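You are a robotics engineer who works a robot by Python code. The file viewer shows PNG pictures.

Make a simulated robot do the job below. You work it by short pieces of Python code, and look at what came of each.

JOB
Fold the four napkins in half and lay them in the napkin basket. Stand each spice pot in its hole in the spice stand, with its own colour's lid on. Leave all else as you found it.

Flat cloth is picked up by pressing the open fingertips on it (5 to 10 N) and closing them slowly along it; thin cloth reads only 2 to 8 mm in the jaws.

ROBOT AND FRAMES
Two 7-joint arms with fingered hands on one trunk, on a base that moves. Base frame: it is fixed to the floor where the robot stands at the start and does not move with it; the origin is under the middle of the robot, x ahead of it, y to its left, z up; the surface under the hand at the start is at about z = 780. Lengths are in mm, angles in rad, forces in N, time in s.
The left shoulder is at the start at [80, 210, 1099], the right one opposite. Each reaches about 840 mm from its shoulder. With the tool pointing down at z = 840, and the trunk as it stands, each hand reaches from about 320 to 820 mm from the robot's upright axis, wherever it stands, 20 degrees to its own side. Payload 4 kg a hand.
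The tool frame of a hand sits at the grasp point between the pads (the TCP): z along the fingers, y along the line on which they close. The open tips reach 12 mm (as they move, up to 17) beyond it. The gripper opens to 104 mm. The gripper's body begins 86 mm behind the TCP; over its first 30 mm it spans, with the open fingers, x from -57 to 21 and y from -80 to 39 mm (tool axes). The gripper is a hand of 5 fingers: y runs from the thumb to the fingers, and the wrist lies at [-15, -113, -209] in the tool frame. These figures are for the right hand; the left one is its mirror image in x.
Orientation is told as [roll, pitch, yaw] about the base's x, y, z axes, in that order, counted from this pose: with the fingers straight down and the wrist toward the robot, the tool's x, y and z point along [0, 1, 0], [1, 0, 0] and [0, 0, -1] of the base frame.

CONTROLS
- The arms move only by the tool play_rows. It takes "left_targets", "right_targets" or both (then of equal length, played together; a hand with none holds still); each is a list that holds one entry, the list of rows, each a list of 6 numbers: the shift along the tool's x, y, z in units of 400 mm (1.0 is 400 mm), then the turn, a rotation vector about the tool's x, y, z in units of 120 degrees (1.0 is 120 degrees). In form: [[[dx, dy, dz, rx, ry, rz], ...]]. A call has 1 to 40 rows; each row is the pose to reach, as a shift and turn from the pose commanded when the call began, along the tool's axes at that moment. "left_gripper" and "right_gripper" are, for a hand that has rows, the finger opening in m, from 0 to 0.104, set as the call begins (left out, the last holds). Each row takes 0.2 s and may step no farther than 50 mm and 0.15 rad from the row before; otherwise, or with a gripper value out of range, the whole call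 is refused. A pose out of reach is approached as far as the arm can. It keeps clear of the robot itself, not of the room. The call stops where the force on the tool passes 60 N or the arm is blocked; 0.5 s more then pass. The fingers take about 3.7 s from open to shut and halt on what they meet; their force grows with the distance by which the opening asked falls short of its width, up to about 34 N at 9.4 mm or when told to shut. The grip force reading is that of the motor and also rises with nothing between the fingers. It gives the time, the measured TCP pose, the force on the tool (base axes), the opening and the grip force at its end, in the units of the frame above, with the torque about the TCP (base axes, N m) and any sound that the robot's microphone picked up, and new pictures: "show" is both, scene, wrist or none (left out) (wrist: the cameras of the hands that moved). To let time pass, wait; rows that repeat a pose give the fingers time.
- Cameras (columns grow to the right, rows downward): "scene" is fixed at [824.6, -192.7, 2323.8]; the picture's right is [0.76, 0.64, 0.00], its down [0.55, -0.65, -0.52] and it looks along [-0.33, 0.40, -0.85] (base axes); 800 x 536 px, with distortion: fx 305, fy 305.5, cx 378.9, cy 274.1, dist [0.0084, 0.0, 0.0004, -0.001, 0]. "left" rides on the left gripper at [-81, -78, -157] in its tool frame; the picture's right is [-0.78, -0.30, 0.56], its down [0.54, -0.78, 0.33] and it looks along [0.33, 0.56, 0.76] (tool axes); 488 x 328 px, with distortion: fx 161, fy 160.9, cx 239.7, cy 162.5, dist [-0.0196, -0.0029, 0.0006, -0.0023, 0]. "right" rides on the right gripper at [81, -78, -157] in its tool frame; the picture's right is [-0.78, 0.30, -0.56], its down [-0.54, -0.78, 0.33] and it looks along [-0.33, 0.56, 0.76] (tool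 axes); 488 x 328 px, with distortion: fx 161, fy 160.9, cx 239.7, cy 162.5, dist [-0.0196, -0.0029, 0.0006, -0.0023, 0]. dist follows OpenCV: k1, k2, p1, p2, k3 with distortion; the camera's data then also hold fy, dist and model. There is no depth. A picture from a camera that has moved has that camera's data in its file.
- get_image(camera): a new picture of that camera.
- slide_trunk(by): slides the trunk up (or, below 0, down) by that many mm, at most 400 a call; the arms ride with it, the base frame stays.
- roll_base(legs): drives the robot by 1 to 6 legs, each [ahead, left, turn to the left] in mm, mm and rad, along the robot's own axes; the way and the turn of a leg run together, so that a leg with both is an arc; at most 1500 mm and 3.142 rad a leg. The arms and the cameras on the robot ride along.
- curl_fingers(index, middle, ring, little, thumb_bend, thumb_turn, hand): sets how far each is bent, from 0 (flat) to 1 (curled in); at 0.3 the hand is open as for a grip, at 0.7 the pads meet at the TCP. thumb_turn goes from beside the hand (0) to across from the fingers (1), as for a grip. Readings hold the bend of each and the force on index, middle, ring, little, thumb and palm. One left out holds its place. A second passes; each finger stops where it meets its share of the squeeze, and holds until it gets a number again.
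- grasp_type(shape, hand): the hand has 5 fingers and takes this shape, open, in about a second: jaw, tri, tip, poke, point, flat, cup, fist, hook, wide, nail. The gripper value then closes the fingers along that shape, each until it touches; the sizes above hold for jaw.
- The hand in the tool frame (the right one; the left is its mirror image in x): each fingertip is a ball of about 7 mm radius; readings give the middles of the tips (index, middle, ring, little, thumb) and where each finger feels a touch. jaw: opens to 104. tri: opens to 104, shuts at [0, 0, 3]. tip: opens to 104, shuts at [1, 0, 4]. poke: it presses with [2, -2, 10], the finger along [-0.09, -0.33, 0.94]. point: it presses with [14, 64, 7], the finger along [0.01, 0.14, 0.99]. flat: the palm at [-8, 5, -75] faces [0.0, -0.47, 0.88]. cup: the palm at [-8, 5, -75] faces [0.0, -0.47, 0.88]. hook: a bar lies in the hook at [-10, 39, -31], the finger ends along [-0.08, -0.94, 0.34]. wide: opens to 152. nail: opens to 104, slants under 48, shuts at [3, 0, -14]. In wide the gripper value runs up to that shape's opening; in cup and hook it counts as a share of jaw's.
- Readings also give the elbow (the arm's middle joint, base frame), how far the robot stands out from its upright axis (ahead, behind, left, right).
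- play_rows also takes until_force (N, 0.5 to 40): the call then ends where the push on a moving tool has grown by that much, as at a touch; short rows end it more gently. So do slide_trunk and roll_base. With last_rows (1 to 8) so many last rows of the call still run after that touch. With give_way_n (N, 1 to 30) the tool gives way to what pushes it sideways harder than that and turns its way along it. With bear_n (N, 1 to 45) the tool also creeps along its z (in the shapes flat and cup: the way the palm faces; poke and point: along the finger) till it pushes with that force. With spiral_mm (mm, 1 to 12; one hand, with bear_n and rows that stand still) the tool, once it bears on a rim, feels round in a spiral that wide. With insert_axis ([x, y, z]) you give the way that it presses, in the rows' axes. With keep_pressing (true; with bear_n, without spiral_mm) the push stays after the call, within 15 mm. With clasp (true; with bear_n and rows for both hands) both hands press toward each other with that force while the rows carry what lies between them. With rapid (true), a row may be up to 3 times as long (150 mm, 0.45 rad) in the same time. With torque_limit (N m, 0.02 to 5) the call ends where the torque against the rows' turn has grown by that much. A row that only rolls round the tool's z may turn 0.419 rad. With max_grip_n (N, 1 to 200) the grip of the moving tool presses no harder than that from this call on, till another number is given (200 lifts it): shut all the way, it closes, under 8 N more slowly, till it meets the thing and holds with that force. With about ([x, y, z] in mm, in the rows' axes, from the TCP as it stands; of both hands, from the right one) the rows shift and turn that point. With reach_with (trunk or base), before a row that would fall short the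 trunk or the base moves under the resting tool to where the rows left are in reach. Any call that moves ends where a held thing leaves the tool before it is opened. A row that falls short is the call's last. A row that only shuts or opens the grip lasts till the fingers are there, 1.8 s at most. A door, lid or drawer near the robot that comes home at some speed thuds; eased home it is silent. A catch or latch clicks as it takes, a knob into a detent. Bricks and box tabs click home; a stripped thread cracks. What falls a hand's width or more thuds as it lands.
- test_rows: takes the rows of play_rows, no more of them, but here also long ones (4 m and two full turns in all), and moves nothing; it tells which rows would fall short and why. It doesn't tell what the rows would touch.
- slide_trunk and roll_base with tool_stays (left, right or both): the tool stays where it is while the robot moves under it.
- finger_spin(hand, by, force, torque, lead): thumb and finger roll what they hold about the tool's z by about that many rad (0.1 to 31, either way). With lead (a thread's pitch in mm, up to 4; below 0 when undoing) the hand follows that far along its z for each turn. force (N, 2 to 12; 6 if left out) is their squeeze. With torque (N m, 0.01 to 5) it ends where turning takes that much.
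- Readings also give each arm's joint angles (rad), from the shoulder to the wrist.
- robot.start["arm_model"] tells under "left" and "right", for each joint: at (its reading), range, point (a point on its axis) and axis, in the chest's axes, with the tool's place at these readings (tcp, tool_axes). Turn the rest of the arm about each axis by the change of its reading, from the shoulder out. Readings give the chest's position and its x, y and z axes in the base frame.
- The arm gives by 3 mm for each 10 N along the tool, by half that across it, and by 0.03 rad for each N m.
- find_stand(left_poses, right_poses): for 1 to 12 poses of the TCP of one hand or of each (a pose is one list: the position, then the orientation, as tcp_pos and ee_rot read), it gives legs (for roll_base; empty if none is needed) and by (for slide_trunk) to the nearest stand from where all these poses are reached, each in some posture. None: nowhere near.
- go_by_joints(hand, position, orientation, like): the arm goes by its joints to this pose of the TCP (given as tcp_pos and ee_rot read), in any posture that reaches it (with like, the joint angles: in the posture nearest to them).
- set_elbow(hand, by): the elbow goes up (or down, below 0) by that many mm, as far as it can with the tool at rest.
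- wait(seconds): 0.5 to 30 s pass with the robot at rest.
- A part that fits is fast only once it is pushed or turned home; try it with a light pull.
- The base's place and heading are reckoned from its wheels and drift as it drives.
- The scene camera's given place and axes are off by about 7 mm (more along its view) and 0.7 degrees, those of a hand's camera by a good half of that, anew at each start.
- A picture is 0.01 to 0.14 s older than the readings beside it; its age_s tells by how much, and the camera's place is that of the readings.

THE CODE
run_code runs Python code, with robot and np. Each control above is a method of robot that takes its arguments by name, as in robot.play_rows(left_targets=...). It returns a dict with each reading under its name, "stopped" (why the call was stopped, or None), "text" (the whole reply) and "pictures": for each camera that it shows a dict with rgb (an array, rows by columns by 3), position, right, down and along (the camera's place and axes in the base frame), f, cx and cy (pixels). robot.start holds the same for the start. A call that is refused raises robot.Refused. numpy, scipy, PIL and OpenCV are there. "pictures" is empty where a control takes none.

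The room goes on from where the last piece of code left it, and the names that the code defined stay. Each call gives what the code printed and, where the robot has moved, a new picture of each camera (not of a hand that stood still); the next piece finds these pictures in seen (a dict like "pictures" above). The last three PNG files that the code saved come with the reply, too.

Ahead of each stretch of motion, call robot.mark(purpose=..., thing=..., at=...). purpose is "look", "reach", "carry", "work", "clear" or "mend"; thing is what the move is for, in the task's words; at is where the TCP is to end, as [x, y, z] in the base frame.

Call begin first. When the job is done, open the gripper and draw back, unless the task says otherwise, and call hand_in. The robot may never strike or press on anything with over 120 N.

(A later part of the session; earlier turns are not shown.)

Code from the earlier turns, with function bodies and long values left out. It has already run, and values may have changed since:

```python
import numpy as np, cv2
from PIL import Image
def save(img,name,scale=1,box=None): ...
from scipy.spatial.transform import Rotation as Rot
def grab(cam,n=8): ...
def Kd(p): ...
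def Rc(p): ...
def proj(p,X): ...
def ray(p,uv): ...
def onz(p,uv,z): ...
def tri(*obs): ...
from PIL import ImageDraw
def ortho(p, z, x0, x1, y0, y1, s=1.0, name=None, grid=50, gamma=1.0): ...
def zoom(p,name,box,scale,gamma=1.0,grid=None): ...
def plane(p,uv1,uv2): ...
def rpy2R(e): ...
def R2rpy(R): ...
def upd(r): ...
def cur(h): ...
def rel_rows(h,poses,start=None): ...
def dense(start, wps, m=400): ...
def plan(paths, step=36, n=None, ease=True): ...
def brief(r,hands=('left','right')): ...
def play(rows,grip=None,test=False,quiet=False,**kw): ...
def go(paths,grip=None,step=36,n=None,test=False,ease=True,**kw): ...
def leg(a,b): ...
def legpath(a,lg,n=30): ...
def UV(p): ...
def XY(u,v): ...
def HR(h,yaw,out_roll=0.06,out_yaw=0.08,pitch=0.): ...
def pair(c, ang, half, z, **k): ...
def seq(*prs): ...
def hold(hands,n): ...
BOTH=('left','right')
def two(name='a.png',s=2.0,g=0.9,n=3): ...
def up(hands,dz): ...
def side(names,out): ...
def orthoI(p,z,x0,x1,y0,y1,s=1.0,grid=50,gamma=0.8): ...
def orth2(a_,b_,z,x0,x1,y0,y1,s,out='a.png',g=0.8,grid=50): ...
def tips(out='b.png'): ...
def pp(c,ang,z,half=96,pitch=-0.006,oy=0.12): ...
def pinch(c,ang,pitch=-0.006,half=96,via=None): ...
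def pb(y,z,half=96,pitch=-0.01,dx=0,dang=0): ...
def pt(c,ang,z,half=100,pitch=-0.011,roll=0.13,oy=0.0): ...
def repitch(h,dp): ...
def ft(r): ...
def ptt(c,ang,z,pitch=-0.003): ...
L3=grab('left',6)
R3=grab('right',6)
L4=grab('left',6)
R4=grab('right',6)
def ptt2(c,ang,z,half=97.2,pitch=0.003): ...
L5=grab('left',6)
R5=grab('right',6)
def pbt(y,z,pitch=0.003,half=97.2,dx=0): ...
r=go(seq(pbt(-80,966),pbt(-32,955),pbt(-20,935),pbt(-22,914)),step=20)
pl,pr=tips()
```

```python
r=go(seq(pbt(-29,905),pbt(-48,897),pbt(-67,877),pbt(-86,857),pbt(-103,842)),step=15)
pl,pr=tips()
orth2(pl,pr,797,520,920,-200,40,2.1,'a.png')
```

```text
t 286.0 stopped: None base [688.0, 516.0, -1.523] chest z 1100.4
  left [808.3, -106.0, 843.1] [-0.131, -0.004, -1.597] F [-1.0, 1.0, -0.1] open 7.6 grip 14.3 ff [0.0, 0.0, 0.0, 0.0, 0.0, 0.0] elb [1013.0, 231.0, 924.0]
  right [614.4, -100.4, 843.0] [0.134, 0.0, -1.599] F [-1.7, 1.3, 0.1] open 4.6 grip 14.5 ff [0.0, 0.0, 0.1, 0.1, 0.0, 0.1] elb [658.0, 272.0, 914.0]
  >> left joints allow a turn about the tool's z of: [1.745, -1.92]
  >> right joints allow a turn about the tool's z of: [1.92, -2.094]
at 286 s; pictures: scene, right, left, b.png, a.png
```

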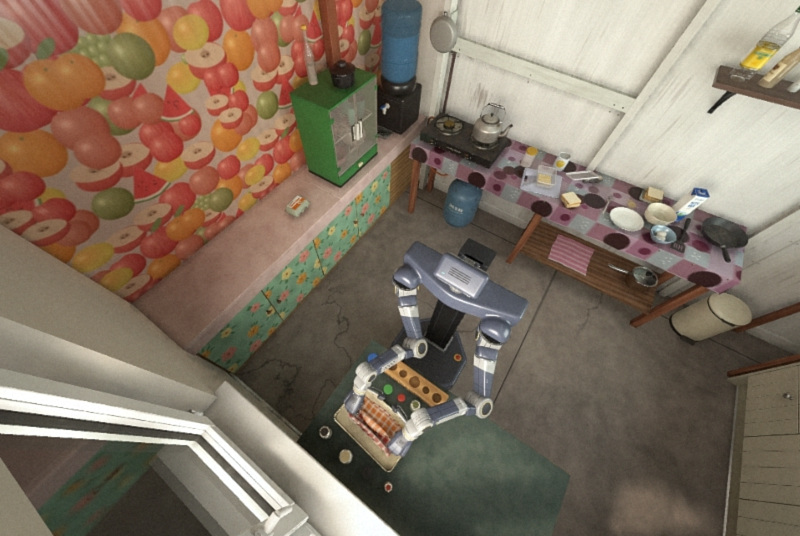

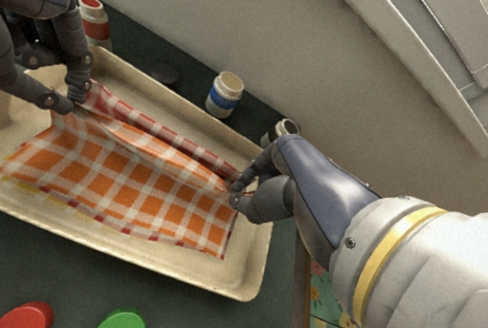

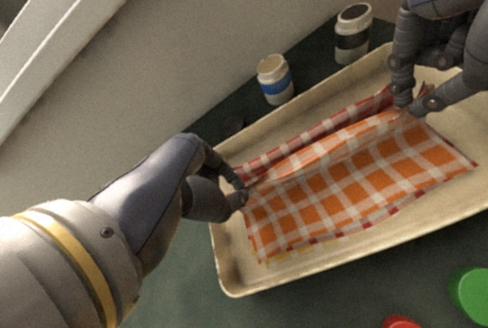

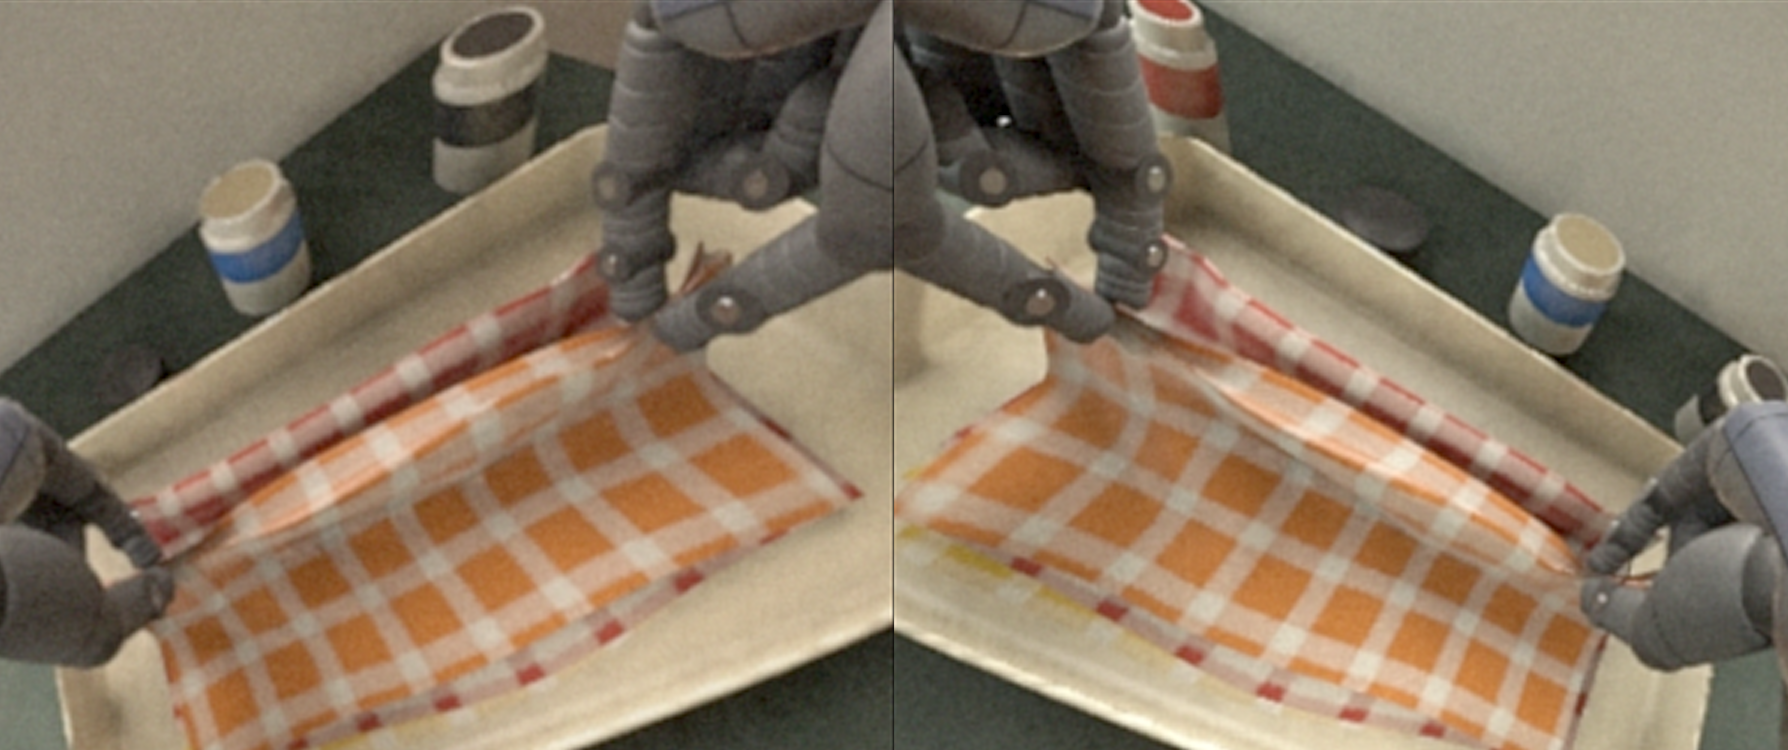

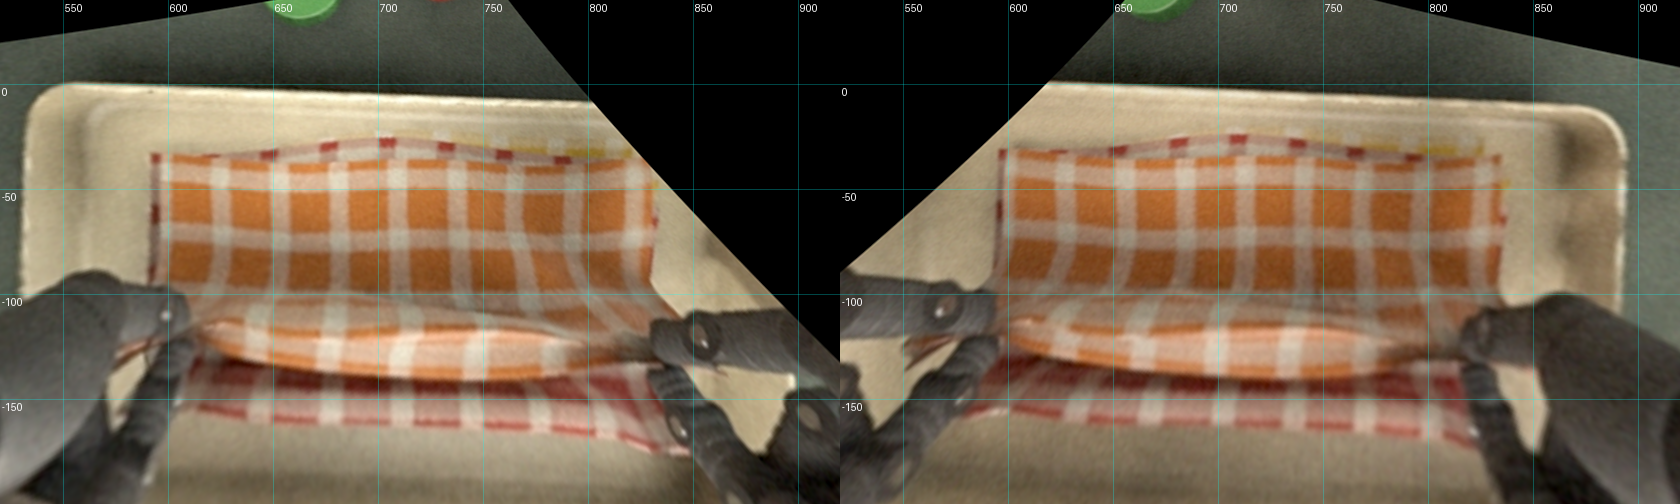

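```python
r=go(seq(pbt(-118,833,pitch=0.10),pbt(-128,825,pitch=0.2),pbt(-134,820,pitch=0.26)),n=6)
robot.mark(purpose='clear',thing='orange napkin',at=[711,-110,905])
r=go(seq(pbt(-135,820,pitch=0.26)),n=4,grip={'left':24,'right':24})
r=go(seq(pbt(-137,848,pitch=0.22,half=100),pbt(-110,905,pitch=0.05,half=102)),n=6)
pl,pr=tips()
orth2(pl,pr,803,520,920,-240,40,2.1,'a.png')
```

```text
t 287.7 stopped: None base [688.0, 516.0, -1.523] chest z 1100.4
  left [806.8, -136.3, 819.6] [-0.127, 0.26, -1.602] F [-0.1, 0.9, 0.4] open 7.6 grip 14.0 ff [0.0, 0.0, 0.0, 0.0, 0.0, 0.0] elb [974.0, 185.0, 972.0]
  right [613.1, -131.6, 819.6] [0.133, 0.257, -1.597] F [-1.3, 1.8, -0.4] open 4.5 grip 13.6 ff [0.0, 0.1, 0.0, 0.0, 0.0, 0.0] elb [636.0, 211.0, 961.0]
  >> left joints allow a turn about the tool's z of: [1.047, -1.047]
  >> right joints allow a turn about the tool's z of: [1.047, -1.222]
t 289.1 stopped: None base [688.0, 516.0, -1.523] chest z 1100.4
  left [807.2, -138.8, 820.1] [-0.133, 0.265, -1.599] F [0.2, 1.2, -0.4] open 27.2 grip 0.0 ff [0.0, 0.0, 0.1, 0.0, 0.1, 0.1] elb [972.0, 183.0, 974.0]
  right [612.7, -132.5, 820.0] [0.127, 0.265, -1.599] F [-0.5, 0.7, -1.2] open 25.1 grip 0.0 ff [0.1, 0.0, 0.0, 0.0, 0.1, 0.0] elb [635.0, 209.0, 963.0]
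  >> left joints allow a turn about the tool's z of: [0.873, -1.047]
  >> right joints allow a turn about the tool's z of: [1.047, -1.222]
t 290.9 stopped: None base [688.0, 516.0, -1.523] chest z 1099.7
  left [813.3, -112.0, 904.3] [-0.131, 0.049, -1.595] F [0.0, 0.3, 0.3] open 27.2 grip 0.1 ff [0.0, 0.0, 0.0, 0.1, 0.0, 0.1] elb [1012.0, 202.0, 966.0]
  right [609.5, -106.7, 904.7] [0.129, 0.049, -1.601] F [-1.0, 1.1, 1.1] open 25.1 grip 0.2 ff [0.0, 0.1, 0.0, 0.1, 0.1, 0.0] elb [665.0, 238.0, 957.0]
  >> left joints allow a turn about the tool's z of: [1.571, -1.745]
  >> right joints allow a turn about the tool's z of: [1.745, -1.92]
at 291 s; pictures: scene, right, left, b.png, a.png
```

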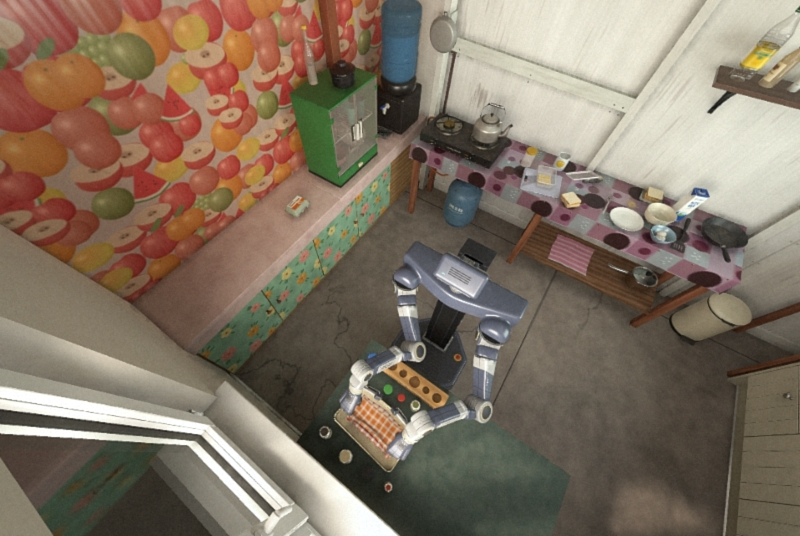

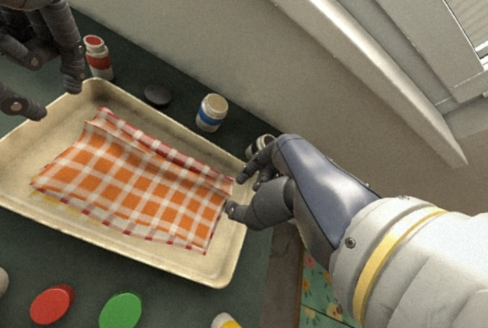

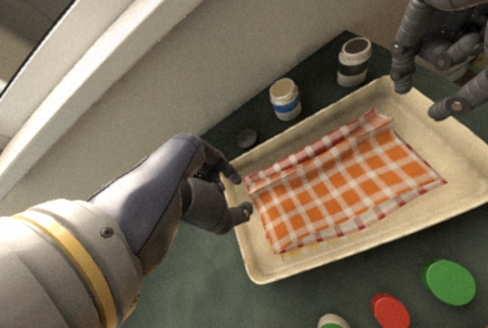

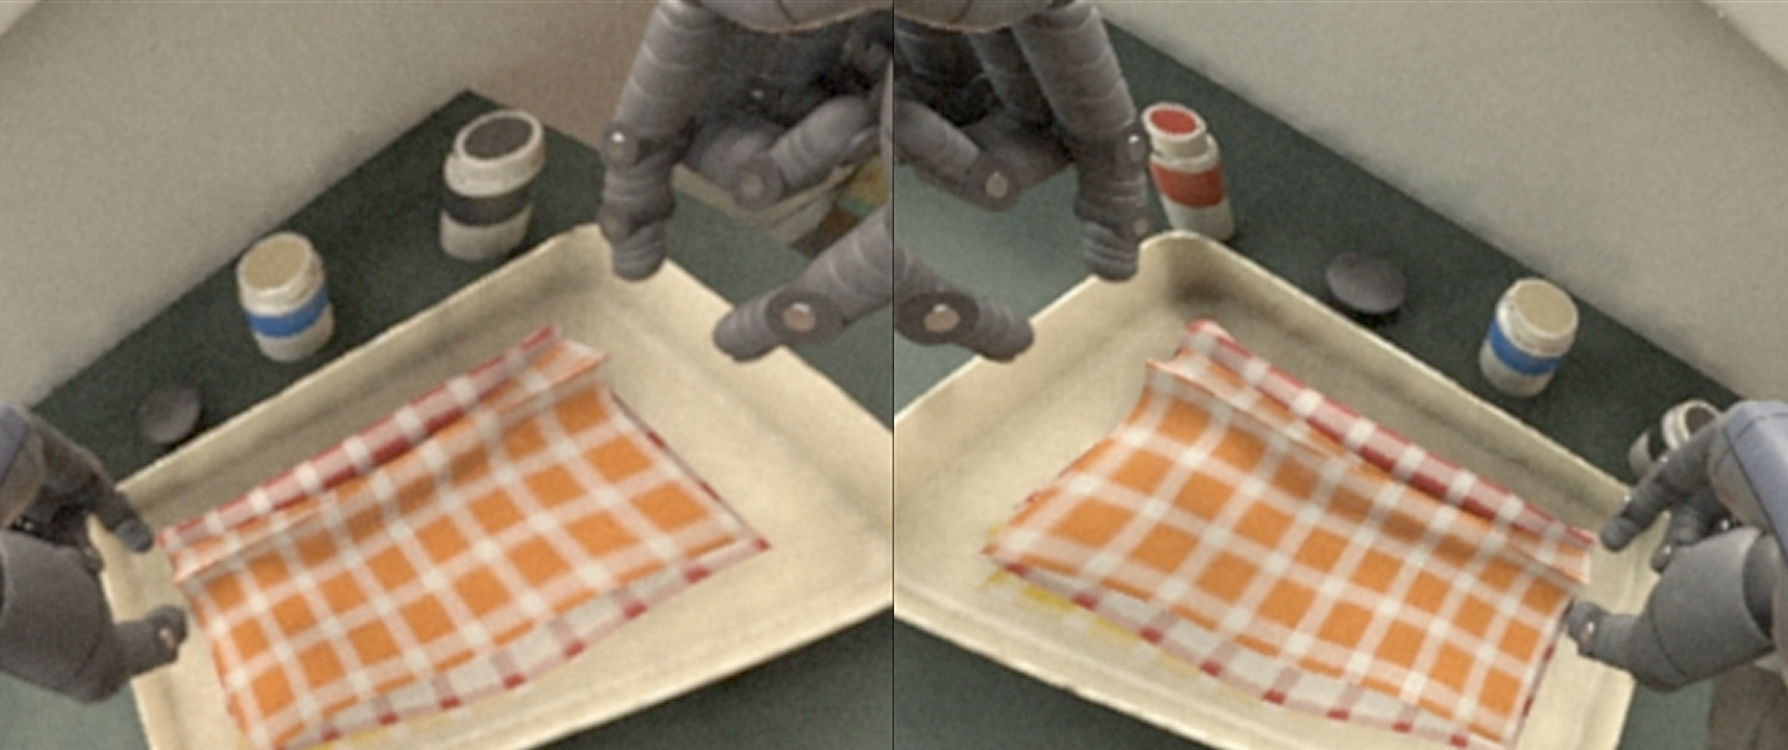

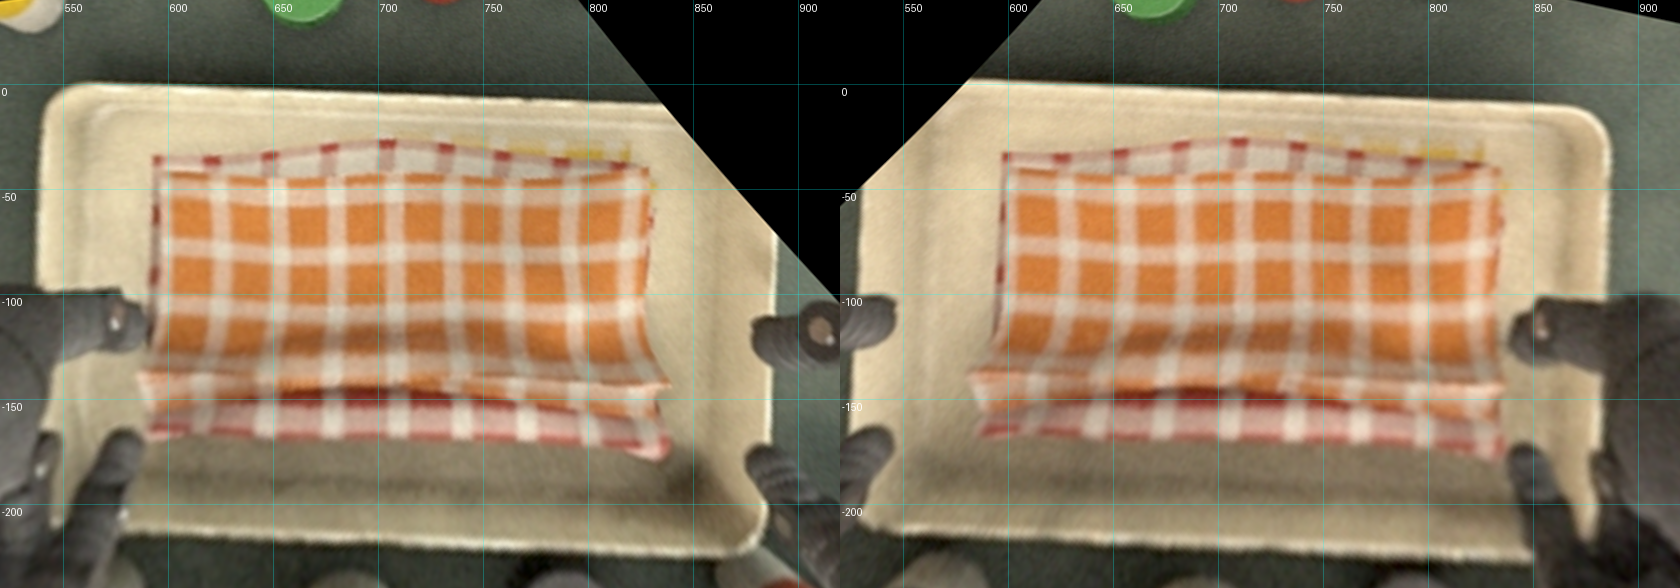

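```python
L6=grab('left',12);R6=grab('right',12);S6=grab('scene',8)
side([zoom(L6,None,(225,25,385,160),6,0.7),zoom(R6,None,(70,20,230,155),6,0.7)],'b.png')
print({k:(v if k!='rgb' else None) for k,v in L6.items()})
```

```text
{'position': array([ 755.,  -40., 1074.]), 'right': array([-0.834,  0.338, -0.436]), 'down': array([ 0.506,  0.784, -0.36 ]), 'along': array([ 0.22 , -0.521, -0.825]), 'f': 161.0, 'cx': 239.7, 'cy': 162.5, 'fy': 160.9, 'dist': array([-0.02 , -0.003,  0.001, -0.002,  0.   ]), 'model': 'radial', 'age_s': 0.021, 'rgb': None, 'f32': array([[[ 76.833,  72.583,  60.5  ],
        [ 77.417,  72.333,  60.667],
        [ 77.25 ,  71.75 ,  60.417],
        ...,
        [ 64.75 ,  54.417,  43.25 ],
        [ 67.75 ,  57.083,  45.167],
        [ 68.333,  56.667,  44.667]],

       [[ 75.833,  70.417,  60.   ],
        [ 75.667,  71.25 ,  59.917],
        [ 77.333,  71.917,  60.167],
        ...,
        [ 68.417,  59.083,  48.667],
        [ 68.333,  58.917,  48.417],
        [ 68.25 ,  57.917,  47.5  ]],

       [[ 76.25 ,  69.917,  59.833],
        [ 75.167,  70.333,  58.75 ],
        [ 75.917,  70.833,  59.917],
        ...,
        [ 63.917,  55.833,  47.   ],
        [ 59.25 ,  51.417,  43.417],
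        [ 52.833,  44.917,  36.833]],

       ...,

       [[104.167,  95.083,  83.833],
        [105.583,  96.75 ,  86.333],
        [107.833,  98.417,  87.833],
        ...,
        [ 60.167,  48.75 ,  33.   ],
        [ 73.917,  57.417,  38.417],
        [ 79.417,  59.167,  38.167]],

       [[ 99.5  ,  90.917,  79.75 ],
        [102.25 ,  93.333,  83.083],
        [104.417,  95.   ,  83.917],
        ...,
        [ 73.5  ,  54.75 ,  34.25 ],
        [ 84.75 ,  61.   ,  37.5  ],
        [ 89.75 ,  64.   ,  38.25 ]],

       [[ 95.417,  87.   ,  76.167],
        [ 98.167,  88.667,  78.583],
        [101.5  ,  91.083,  80.833],
        ...,
        [ 84.417,  60.   ,  36.167],
        [ 91.333,  64.167,  37.333],
        [ 98.75 ,  69.5  ,  41.167]]], shape=(328, 488, 3), dtype=float32)}
at 291 s; pictures: b.png
```

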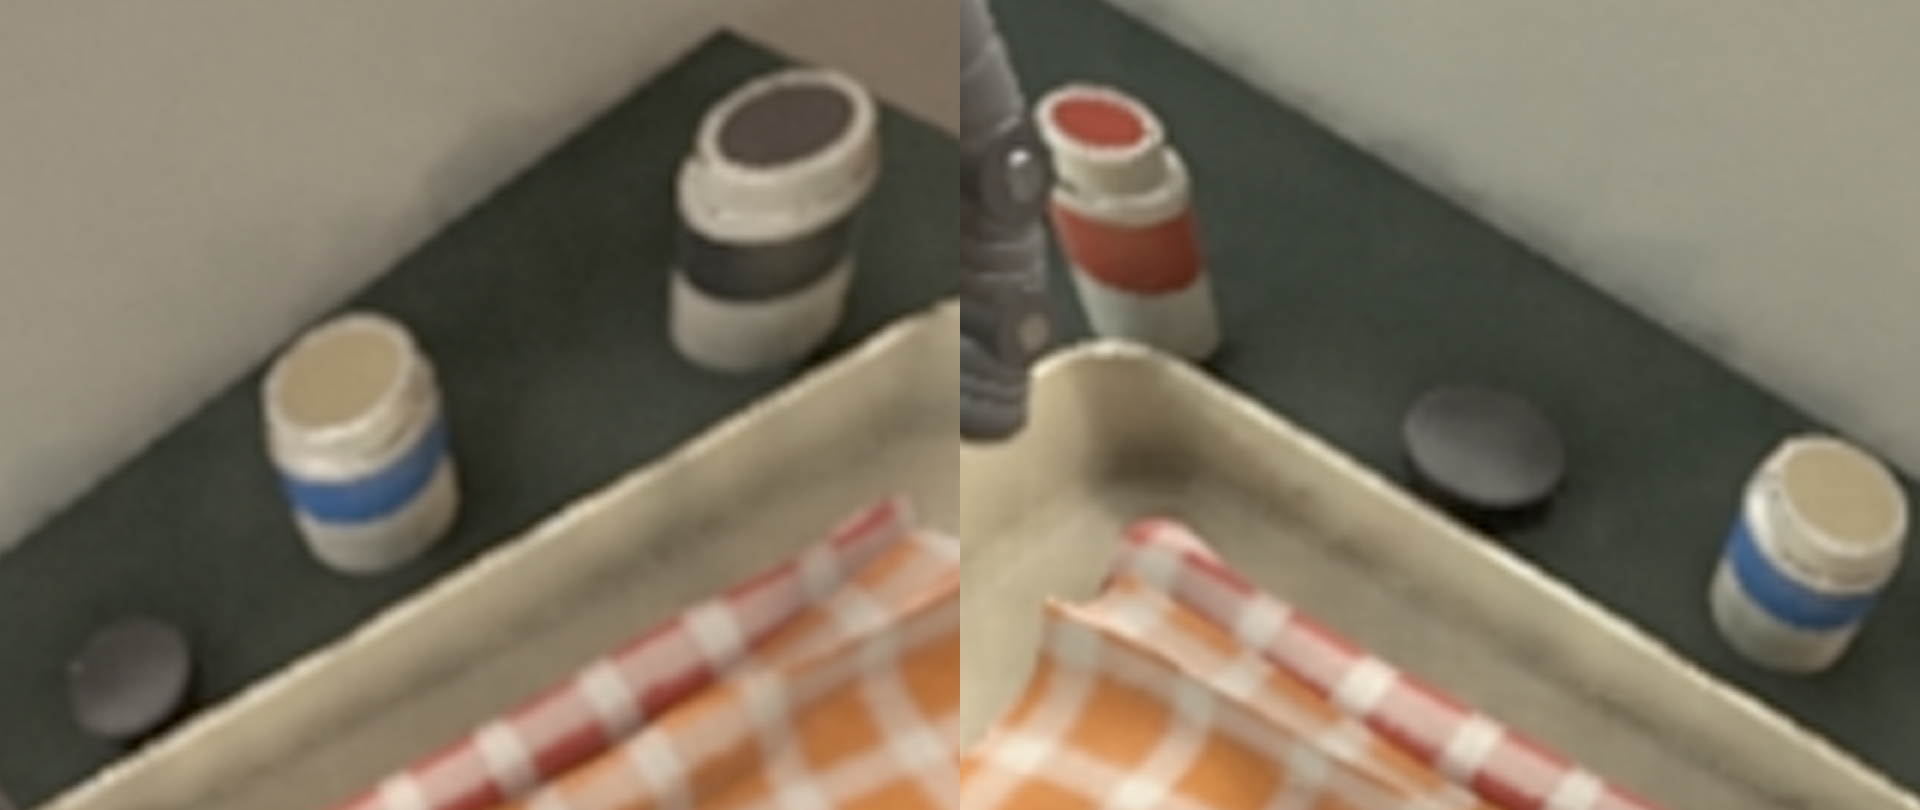

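```python
from scipy.optimize import least_squares
from scipy.ndimage import map_coordinates, gaussian_filter1d
np.set_printoptions(precision=3,suppress=True)
print(repr(L6['right']*1000), repr(L6['dist']*1e4))
NOM={'left':np.array([-81.,-78,-157]),'right':np.array([81.,-78,-157])}
def tag(p,h,pos=None,rot=None):
    p['hand']=h
    p['T']=(np.array(pos,float),rpy2R(rot)) if pos is not None else cur(h)
    return p
tag(L6,'left');tag(R6,'right')
tag(L5,'left',[810.5,-149.0,968.3],[-0.129,0.007,-1.597]);tag(R5,'right',[616.0,-143.3,967.9],[0.127,0.009,-1.597])
for p in (L5,L6,R5,R6):
    P,R=p['T']
    print(p['hand'],R.T@(p['position']-P)); print((Rc(p)@R).round(4))
r0=robot.get_image(camera='left'); print(r0.keys() if isinstance(r0,dict) else type(r0))
print(robot.start['text'][:3000])
```

```text
array([-834.1,  338.4, -435.7]) array([-196.,  -29.,    6.,  -23.,    0.])
left [ -81.1    -78.712 -156.823]
[[-0.775 -0.297  0.557]
 [ 0.535 -0.777  0.331]
 [ 0.335  0.555  0.762]]
left [ -81.2    -78.795 -156.776]
[[-0.776 -0.296  0.557]
 [ 0.535 -0.777  0.332]
 [ 0.335  0.555  0.762]]
right [  81.671  -77.225 -156.931]
[[-0.777  0.295 -0.555]
 [-0.533 -0.778  0.333]
 [-0.334  0.555  0.762]]
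right [  81.614  -77.095 -156.928]
[[-0.777  0.296 -0.556]
 [-0.534 -0.777  0.332]
 [-0.334  0.555  0.762]]
dict_keys(['stopped', 'text', 'taken', 'pictures'])
time_s: 0.0
left_tcp_pos: [483.3, 311.3, 968.4]
left_ee_rot: [-0.002, 0.002, -0.002]
left_ft_force: [0.0, 0.0, 0.0]
left_wrist_torque: [0.0, 0.0, 0.0]
left_opening: 103.7
left_gripper_force: 0.0
left_shape: jaw
left_bend: [0.3, 0.3, 0.3, 0.3, 0.3, 0.97]
left_finger forces: [0.0, 0.1, 0.0, 0.1, 0.1, 0.0]
left_fingertips: [[-5.0, 57.6, 2.6], [11.2, 59.0, 4.9], [28.2, 60.1, 0.2], [42.4, 56.7, -19.1], [0.4, -58.8, 2.3]]
left_joint angles: [1.115, 1.215, -0.927, 1.888, 1.028, -1.698, 0.435]
left_elbow: [188.0, 466.0, 983.0]
right_tcp_pos: [584.1, -94.2, 1012.7]
right_ee_rot: [0.002, 0.002, 0.002]
right_ft_force: [0.0, 0.0, 0.0]
right_wrist_torque: [0.0, 0.0, 0.0]
right_opening: 103.7
right_gripper_force: 0.0
right_shape: jaw
right_bend: [0.3, 0.3, 0.3, 0.3, 0.3, 0.97]
right_finger forces: [0.0, 0.0, 0.1, 0.1, 0.1, 0.0]
right_fingertips: [[5.1, 57.5, 3.5], [-11.4, 59.2, 3.7], [-27.7, 59.3, 0.5], [-43.1, 57.2, -19.8], [0.4, -59.3, 2.4]]
right_joint angles: [-0.759, 1.339, 0.77, 1.468, -0.885, -1.705, -0.328]
right_elbow: [280.0, -1.0, 1016.0]
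trunk travel left (down, up): [-474.0, 366.0]
robot x, y, heading: [0.7, 1.3, 0.002]
stands out: [660.0, 270.0, 540.0, 300.0]
chest position: [3.0, 1.5, 1098.8]
chest axes: [[1.0, 0.0, -0.0027], [0.0, 1.0, -0.0014], [0.0027, 0.0014, 1.0]]
at 291 s; pictures: none, as the robot has not moved
```

```python
CAL={'left':np.zeros(6),'right':np.zeros(6)}   # rotvec (cam axes), shift (cam axes)
def cal(p,c=None,se=None):
    c=CAL[p['hand']] if c is None else c
    q=dict(p); R=Rc(p)
    pos=p['position']+R.T@c[3:]; R2=Rot.from_rotvec(c[:3]).as_matrix()@R
    if se is not None:
        Z=Rot.from_rotvec([0,0,se[2]]).as_matrix(); o=np.array([700,0,0.])
        pos=Z@(pos-o)+o+[se[0],se[1],0]; R2=R2@Z.T
    q['position']=pos;q['right'],q['down'],q['along']=R2
    return q
def circ(c,r,z,th): return np.c_[c[0]+r*np.cos(th),c[1]+r*np.sin(th),np.full(len(th),z)]
def edges(q,c,r,z,arc='all',w=2.0,n=48,minmag=4,col=None,half=80):
    # arc: all / near / far (as seen from the camera); col: colour direction (outside minus inside)
    a0=np.arctan2(q['position'][1]-c[1],q['position'][0]-c[0])
    if isinstance(arc,str):
        th={'all':a0+np.linspace(0,2*np.pi,n,endpoint=False),'near':a0+np.radians(np.linspace(-half,half,n//2)),'far':a0+np.pi+np.radians(np.linspace(-half,half,n//2))}[arc]
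    else: th=a0+np.radians(np.linspace(arc[0],arc[1],max(4,int(n*abs(arc[1]-arc[0])/360))))
    uv=proj(q,circ(c,r,z,th)); t=proj(q,circ(c,r,z,th+1e-3))-uv; t/=np.linalg.norm(t,axis=1,keepdims=True)+1e-12
    nn=np.c_[t[:,1],-t[:,0]]; o=proj(q,circ(c,r+.1,z,th))-uv; nn*=np.sign((nn*o).sum(1))[:,None]
    s=np.arange(-w-1,w+1.01,0.125); out=[]
    im=q['f32']; H,W=im.shape[:2]
    for i in range(len(th)):
        if not(4<uv[i,0]<W-5 and 4<uv[i,1]<H-5): continue
        pr=0
        for k in (-.6,0,.6):
            P=uv[i]+k*t[i]+s[:,None]*nn[i]
            pr=pr+np.stack([map_coordinates(im[...,j],[P[:,1],P[:,0]],order=3,prefilter=False,mode='nearest') for j in range(3)],1)/3
        g=np.gradient(pr,s,axis=0)
        m=np.linalg.norm(g,axis=1) if col is None else g@(np.array(col,float)/np.linalg.norm(col))
        ok=np.where((np.abs(s)<=w)&(m>=np.roll(m,1))&(m>=np.roll(m,-1))&(m>minmag))[0]
        if not len(ok): continue
        j=ok[np.argmax(m[ok]*np.exp(-s[ok]**2/(2*w*w)))]
        d=0.5*(m[j-1]-m[j+1])/(m[j-1]-2*m[j]+m[j+1]-1e-9)
        out.append(uv[i]+(s[j]+d*0.125)*nn[i])
    return np.array(out).reshape(-1,2)
def cres(q,uv,c,r,z):
    X=onz(q,uv,z); d=X[:,:2]-c[:2]; rr=np.linalg.norm(d,axis=1); th=np.arctan2(d[:,1],d[:,0])
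    a=proj(q,circ(c,r,z,th)); t=proj(q,circ(c,r,z,th+1e-3))-a; t/=np.linalg.norm(t,axis=1,keepdims=True)+1e-12
    return np.abs((uv-a)[:,0]*t[:,1]-(uv-a)[:,1]*t[:,0])*np.sign(rr-r)
def fitc(q,c,r,z,ws=(3,2,1.3),**k):
    c=np.array(c[:2],float)
    for w in ws:
        E=edges(q,c,r,z,w=w,**k)
        if len(E)<8: return c,r,E,9
        s=least_squares(lambda x:cres(q,E,x[:2],x[2],z),np.r_[c,r],loss='soft_l1',f_scale=0.2)
        c,r=s.x[:2],s.x[2]
    return c,r,E,np.median(np.abs(s.fun))
def show(q,cs,pts=None,pad=12,size=420,g=0.7):
    th=np.linspace(0,2*np.pi,61); U=[proj(q,circ(c,r,z,th)) for c,r,z in cs]
    A=np.vstack(U); m=(A.max(0)+A.min(0))/2; h=(A.max(0)-A.min(0)).max()/2+pad
    box=(m[0]-h,m[1]-h,m[0]+h,m[1]+h); sc=size/(2*h)
    I=zoom(q,None,box,sc,g).resize((size,size)); d=ImageDraw.Draw(I,'RGBA')
    for u in U: d.line([tuple(v) for v in (u-box[:2])*sc],fill=(0,255,255,170),width=1)
    if pts is not None:
        for v in (pts-box[:2])*sc: d.ellipse([v[0]-1.2,v[1]-1.2,v[0]+1.2,v[1]+1.2],fill=(255,0,255,255))
    return I
def sheet(ims,out,cols=4):
    w,h=ims[0].size; I=Image.new('RGB',(w*min(cols,len(ims)),h*((len(ims)+cols-1)//cols)))
    for i,m in enumerate(ims): I.paste(m,((i%cols)*w,(i//cols)*h))
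    I.save(out)
print('blue',tri((L6,(283,90.3)),(R6,(215.7,101.5)),(L5,(299,123.5)),(R5,(200,137))))
print('black',tri((L6,(355.8,45.2)),(L5,(364.5,90))))
print('red',tri((R6,(93,40.3)),(R5,(92,88.5))))
print('blacklid',tri((L6,(246.7,138)),(R6,(157.5,94.5))))
```

```text
blue (array([ 687.811, -264.875,  855.27 ]), [array([-0.9, -2. ]), array([ 0.2, -0. ]), array([-0.6,  2.3]), array([1. , 0.9])])
black (array([ 553.434, -261.129,  847.454]), [array([-0.2,  0.1]), array([ 0.2, -0.1])])
red (array([ 896.398, -254.574,  840.096]), [array([0.7, 0.2]), array([-0.6, -0.1])])
blacklid (array([ 792.307, -259.385,  795.975]), [array([0.2, 0.3]), array([ 0.2, -0.4])])
at 291 s; pictures: none, as the robot has not moved
```

```python
ims=[]
for q,c,r,z in [(L6,(688,-265),22,852),(R6,(688,-265),22,852),(L6,(553,-261),16,847),(L5,(553,-261),16,847),(R6,(897,-254),10,840),(R5,(897,-254),10,840),(L6,(792,-259),22,796),(R6,(792,-259),22,796)]:
    c2,r2,E,e=fitc(q,c,r,z)
    print(c2,round(r2,2),len(E),round(e,2))
    ims.append(show(q,[(c2,r2,z),(c2,r2+5,781)],E))
sheet(ims,'a.png')
```

```text
[ 687.944 -270.049] 23.05 45 0.26
[ 686.163 -266.635] 22.15 46 0.14
[ 553.89 -260.39] 16.12 48 0.07
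[ 554.349 -261.037] 16.15 48 0.11
[ 898.576 -256.226] 11.43 46 0.2
[ 898.949 -254.18 ] 12.18 45 0.32
[ 793.201 -262.517] 23.84 48 0.11
[ 792.595 -260.3  ] 23.2 48 0.12
at 291 s; pictures: a.png
```

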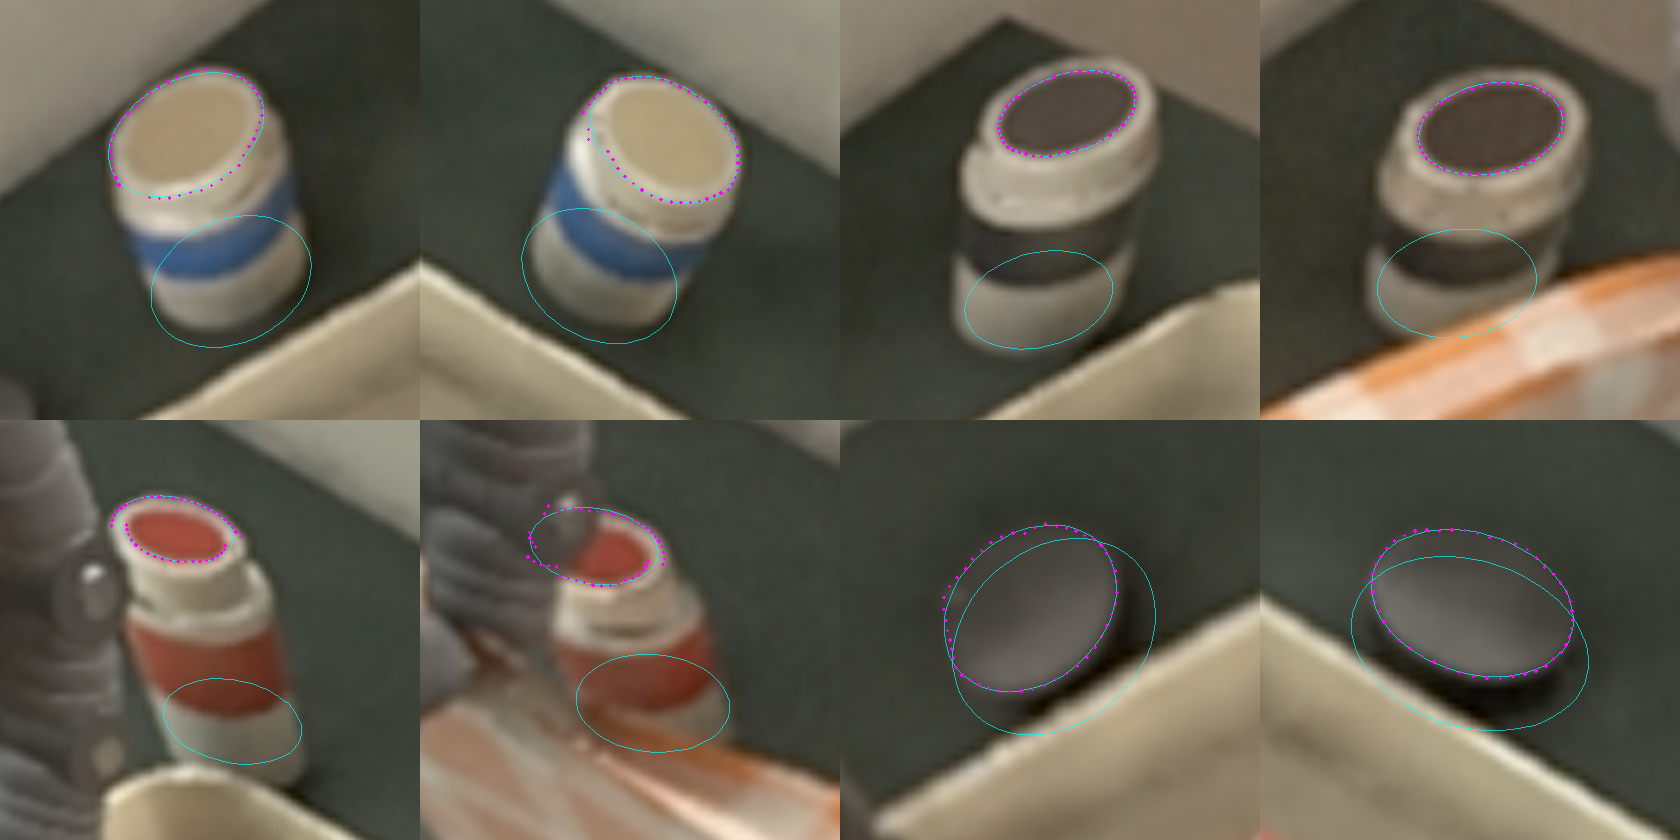

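```python
robot.mark(purpose='reach',thing='green spice pot and yellow spice pot',at=[803,66,905])
r=upd(robot.grasp_type(shape='tri',hand='left'))
r=upd(robot.grasp_type(shape='tri',hand='right'))
print(r['left_fingertips'],r['right_fingertips'])
def RY(yaw,pitch=0.,roll=0.): return rpy2R([roll,pitch,-np.pi/2+yaw])
r=go({'left':[(np.array([808,-20,922.]),RY(-0.15)),(np.array([803,64,905.]),RY(-0.3))],
      'right':[(np.array([565,-30,922.]),RY(0.12)),(np.array([526,42,905.]),RY(0.3))]},grip={'left':68,'right':62},max_grip_n=15,step=30)
print(r['left_fingertips'],r['right_fingertips'])
L7=tag(grab('left',12),'left');R7=tag(grab('right',12),'right')
side([zoom(L7,None,(0,0,488,328),2,0.8),zoom(R7,None,(0,0,488,328),2,0.8)],'b.png')
orth2(L7,R7,811,480,930,0,260,2.0,'a.png')
```

```text
[[-9.7, 59.1, 2.0], [7.9, 58.8, 4.4], [25.2, -7.5, -56.6], [37.5, -8.8, -62.3], [-0.1, -60.6, 0.6]] [[7.8, 53.9, 3.6], [-9.7, 52.3, 3.9], [-24.1, -7.8, -56.5], [-37.2, -7.2, -62.2], [-1.0, -58.6, 2.2]]
t 295.4 stopped: None base [688.0, 516.0, -1.523] chest z 1100.5
  left [802.8, 63.9, 905.2] [0.0, 0.0, -1.876] F [-0.2, 1.3, 2.6] open 69.3 grip 0.2 ff [0.0, 0.0, 0.1, 0.1, 0.0, 0.0] elb [1051.0, 267.0, 913.0]
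  right [525.1, 42.3, 905.0] [0.0, 0.004, -1.272] F [0.1, 1.1, -0.1] open 62.4 grip 0.0 ff [0.0, 0.0, 0.0, 0.0, 0.1, 0.0] elb [643.0, 275.0, 899.0]
  >> left joints allow a turn about the tool's z of: [3.491, -2.269]
  >> right joints allow a turn about the tool's z of: [3.665, -2.094]
[[-9.3, 41.0, 4.2], [7.6, 40.9, 4.1], [25.2, -7.5, -56.6], [35.7, -8.0, -61.9], [0.5, -41.0, 2.5]] [[9.3, 38.1, 4.8], [-10.0, 38.0, 3.5], [-24.6, -6.8, -54.4], [-35.6, -7.5, -60.7], [0.1, -39.6, 3.1]]
at 295 s; pictures: scene, right, left, b.png, a.png
```

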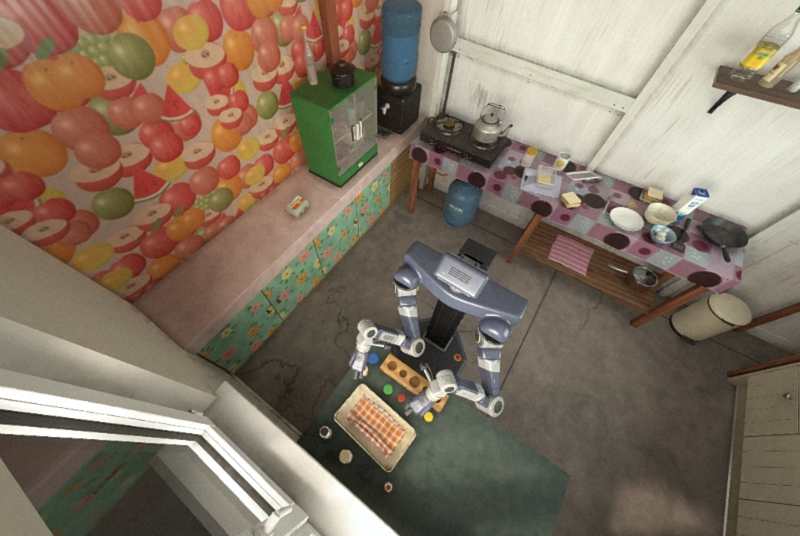

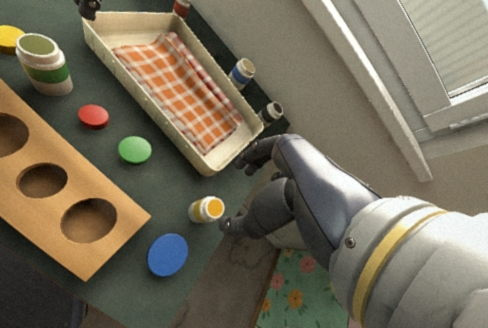

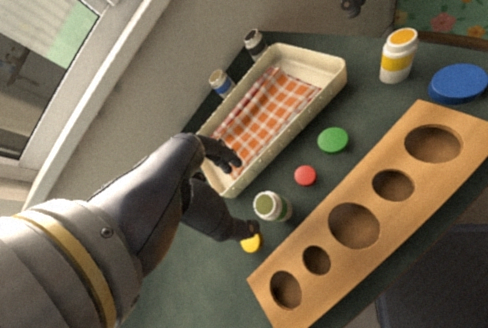

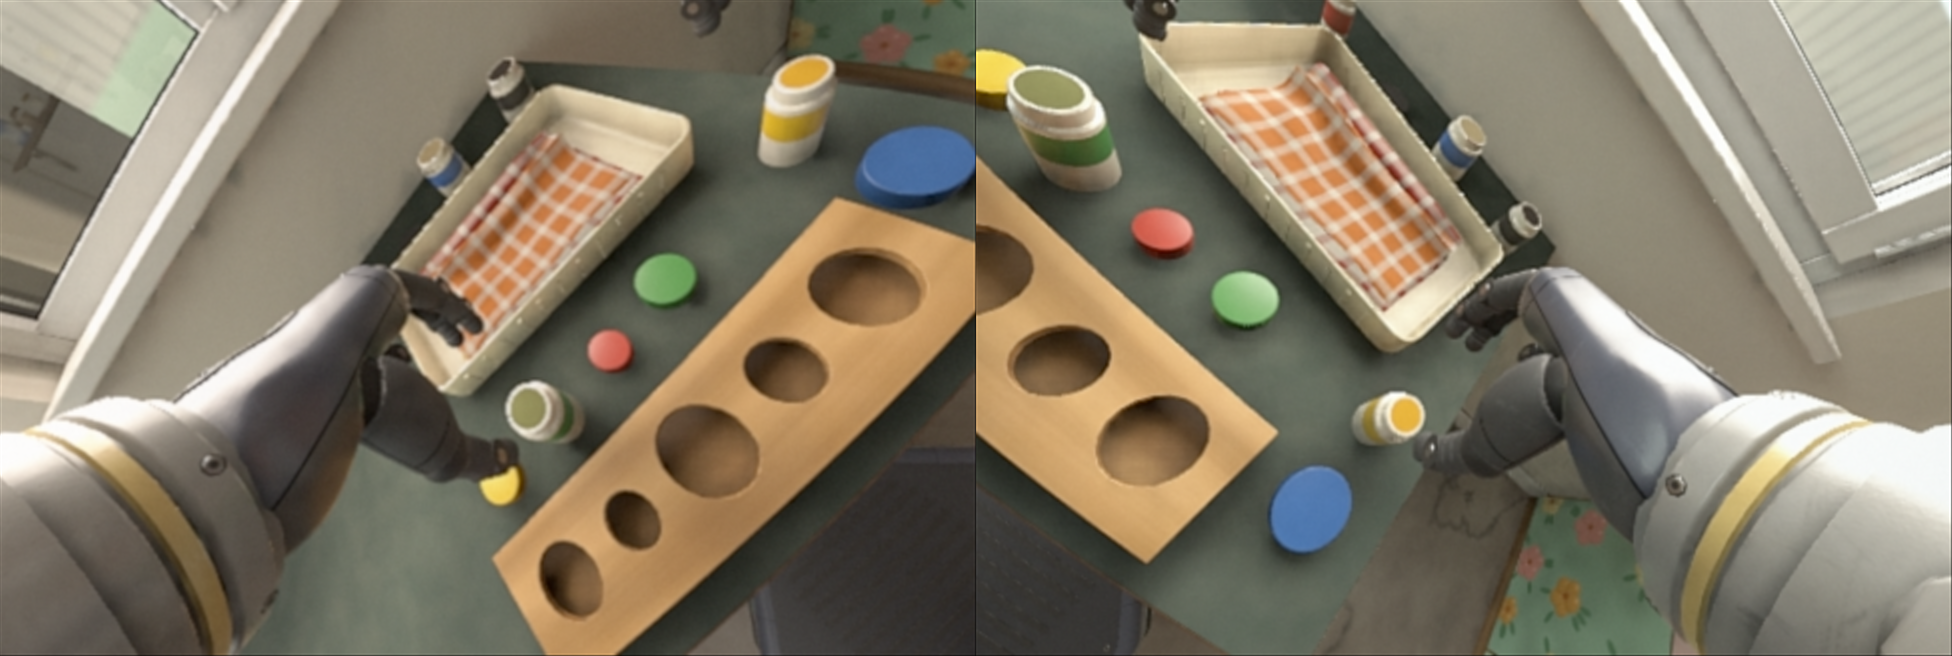

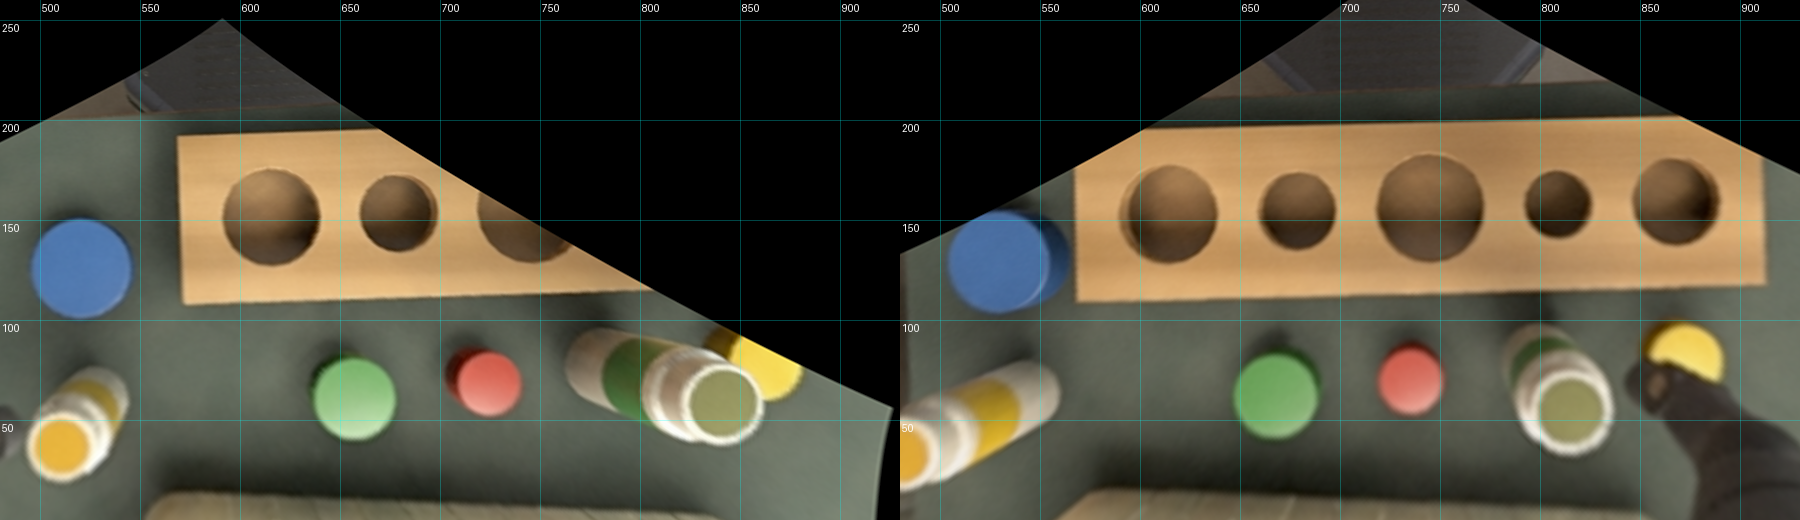

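```python
for p,h in ((L3,'left'),(R3,'right'),(L4,'left'),(R4,'right')): p['hand']=h
V={'L5':L5,'R5':R5,'L6':L6,'R6':R6,'L7':L7,'R7':R7,'L3':L3,'R3':R3,'L4':L4,'R4':R4}
STOP={'L3':1,'R3':1,'L4':1,'R4':1}
SE={1:np.array([0.,7.,-0.006])}
# name: x,y,z,r
OB={'hK':[615,152,811,24.3],'hY':[679,154,811,19.4],'hB':[745,156,811,27],'hR':[808,158,811,17],'hG':[868,160,811,21.7],
    'lG':[662,58,797,22],'lR':[731,67,798,17],'lB':[518,126,793,26.5],'lK':[793,-261,796,23.5],'lY':[877,77,797,19.5],
    'sK':[554,-261,847,16.1],'sB':[687,-268,852,18.5],'sR':[892,-248,850,9],'sY':[523,52,846,11.5],'sG':[800,68,852,13.7]}
OB={k:np.array(v,float) for k,v in OB.items()}
COL={'h':(1,0.8,0.55),'sK':(1,1,1),'sB':(0.5,0.6,1),'sR':(0.3,1,1),'sY':(0.05,0.35,1),'sG':(0.8,0.7,1),
     'lG':(-0.35,-1,-0.3),'lR':(-1,-0.2,-0.2),'lB':(0.1,-0.4,-1),'lK':(-1,-1,-1),'lY':(-1,-0.85,0)}
def view(n): return cal(V[n],se=SE.get(STOP.get(n)))
print(tri((L7,(402.5,35.7)),(R7,(214.5,205)))); print(tri((L7,(264,204.5)),(R7,(37,45))))
use={'L7':['hK','hY','hB','hR','hG','lG','lR','lB','sY','sG','sK','sB'],'R7':['hK','hY','lG','lR','lB','sY','sG','sK','sB'],
     'L6':['sK','sB','lK','lG'],'R6':['sR','sB','lK','lG','lR'],'L5':['sK','sB','lK','lG'],'R5':['sB','lK'],
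     'L3':['sK','sB','lG','lR','lY','sG','hB','hY'],'R3':['sR','sB','sK','lG','lR','sG','sY','lB','hB'],'L4':['sK','sB','lK'],'R4':['sB','lK']}
ED={}
def collect(names,ws=(3,2,1.3),out='a.png',cols=8,size=230):
    ims=[]
    for n in names:
        q=view(n)
        for o in use[n]:
            x,y,z,r=OB[o]
            c2,r2,E,e=fitc(q,(x,y),r,z,ws=ws,col=COL.get(o,COL['h']),minmag=2.5)
            ED[n,o]=E
            I=show(q,[(c2,r2,z)],E,pad=6,size=size); ImageDraw.Draw(I).text((3,3),'%s %s %.1f %.1f r%.1f e%.2f'%(n,o,c2[0],c2[1],r2,e),fill=(255,255,255)); ims.append(I)
    sheet(ims,out,cols)
```

```text
(array([525.06 ,  54.471, 854.572]), [array([-1.3, -0.4]), array([-0.7,  1. ])])
(array([806.891,  69.34 , 843.153]), [array([-0.1, -0.1]), array([-0.2,  0.1])])
at 295 s; pictures: none, as the robot has not moved
```

```python
OB['sY'][:3]=[525,54,853]; OB['sG'][:3]=[806,69,844]
collect(['L7','R7','L6','R6'],out='a.png')
collect(['L5','R5','L3','R3','L4','R4'],out='b.png')
```

```text
at 295 s; pictures: a.png, b.png
```

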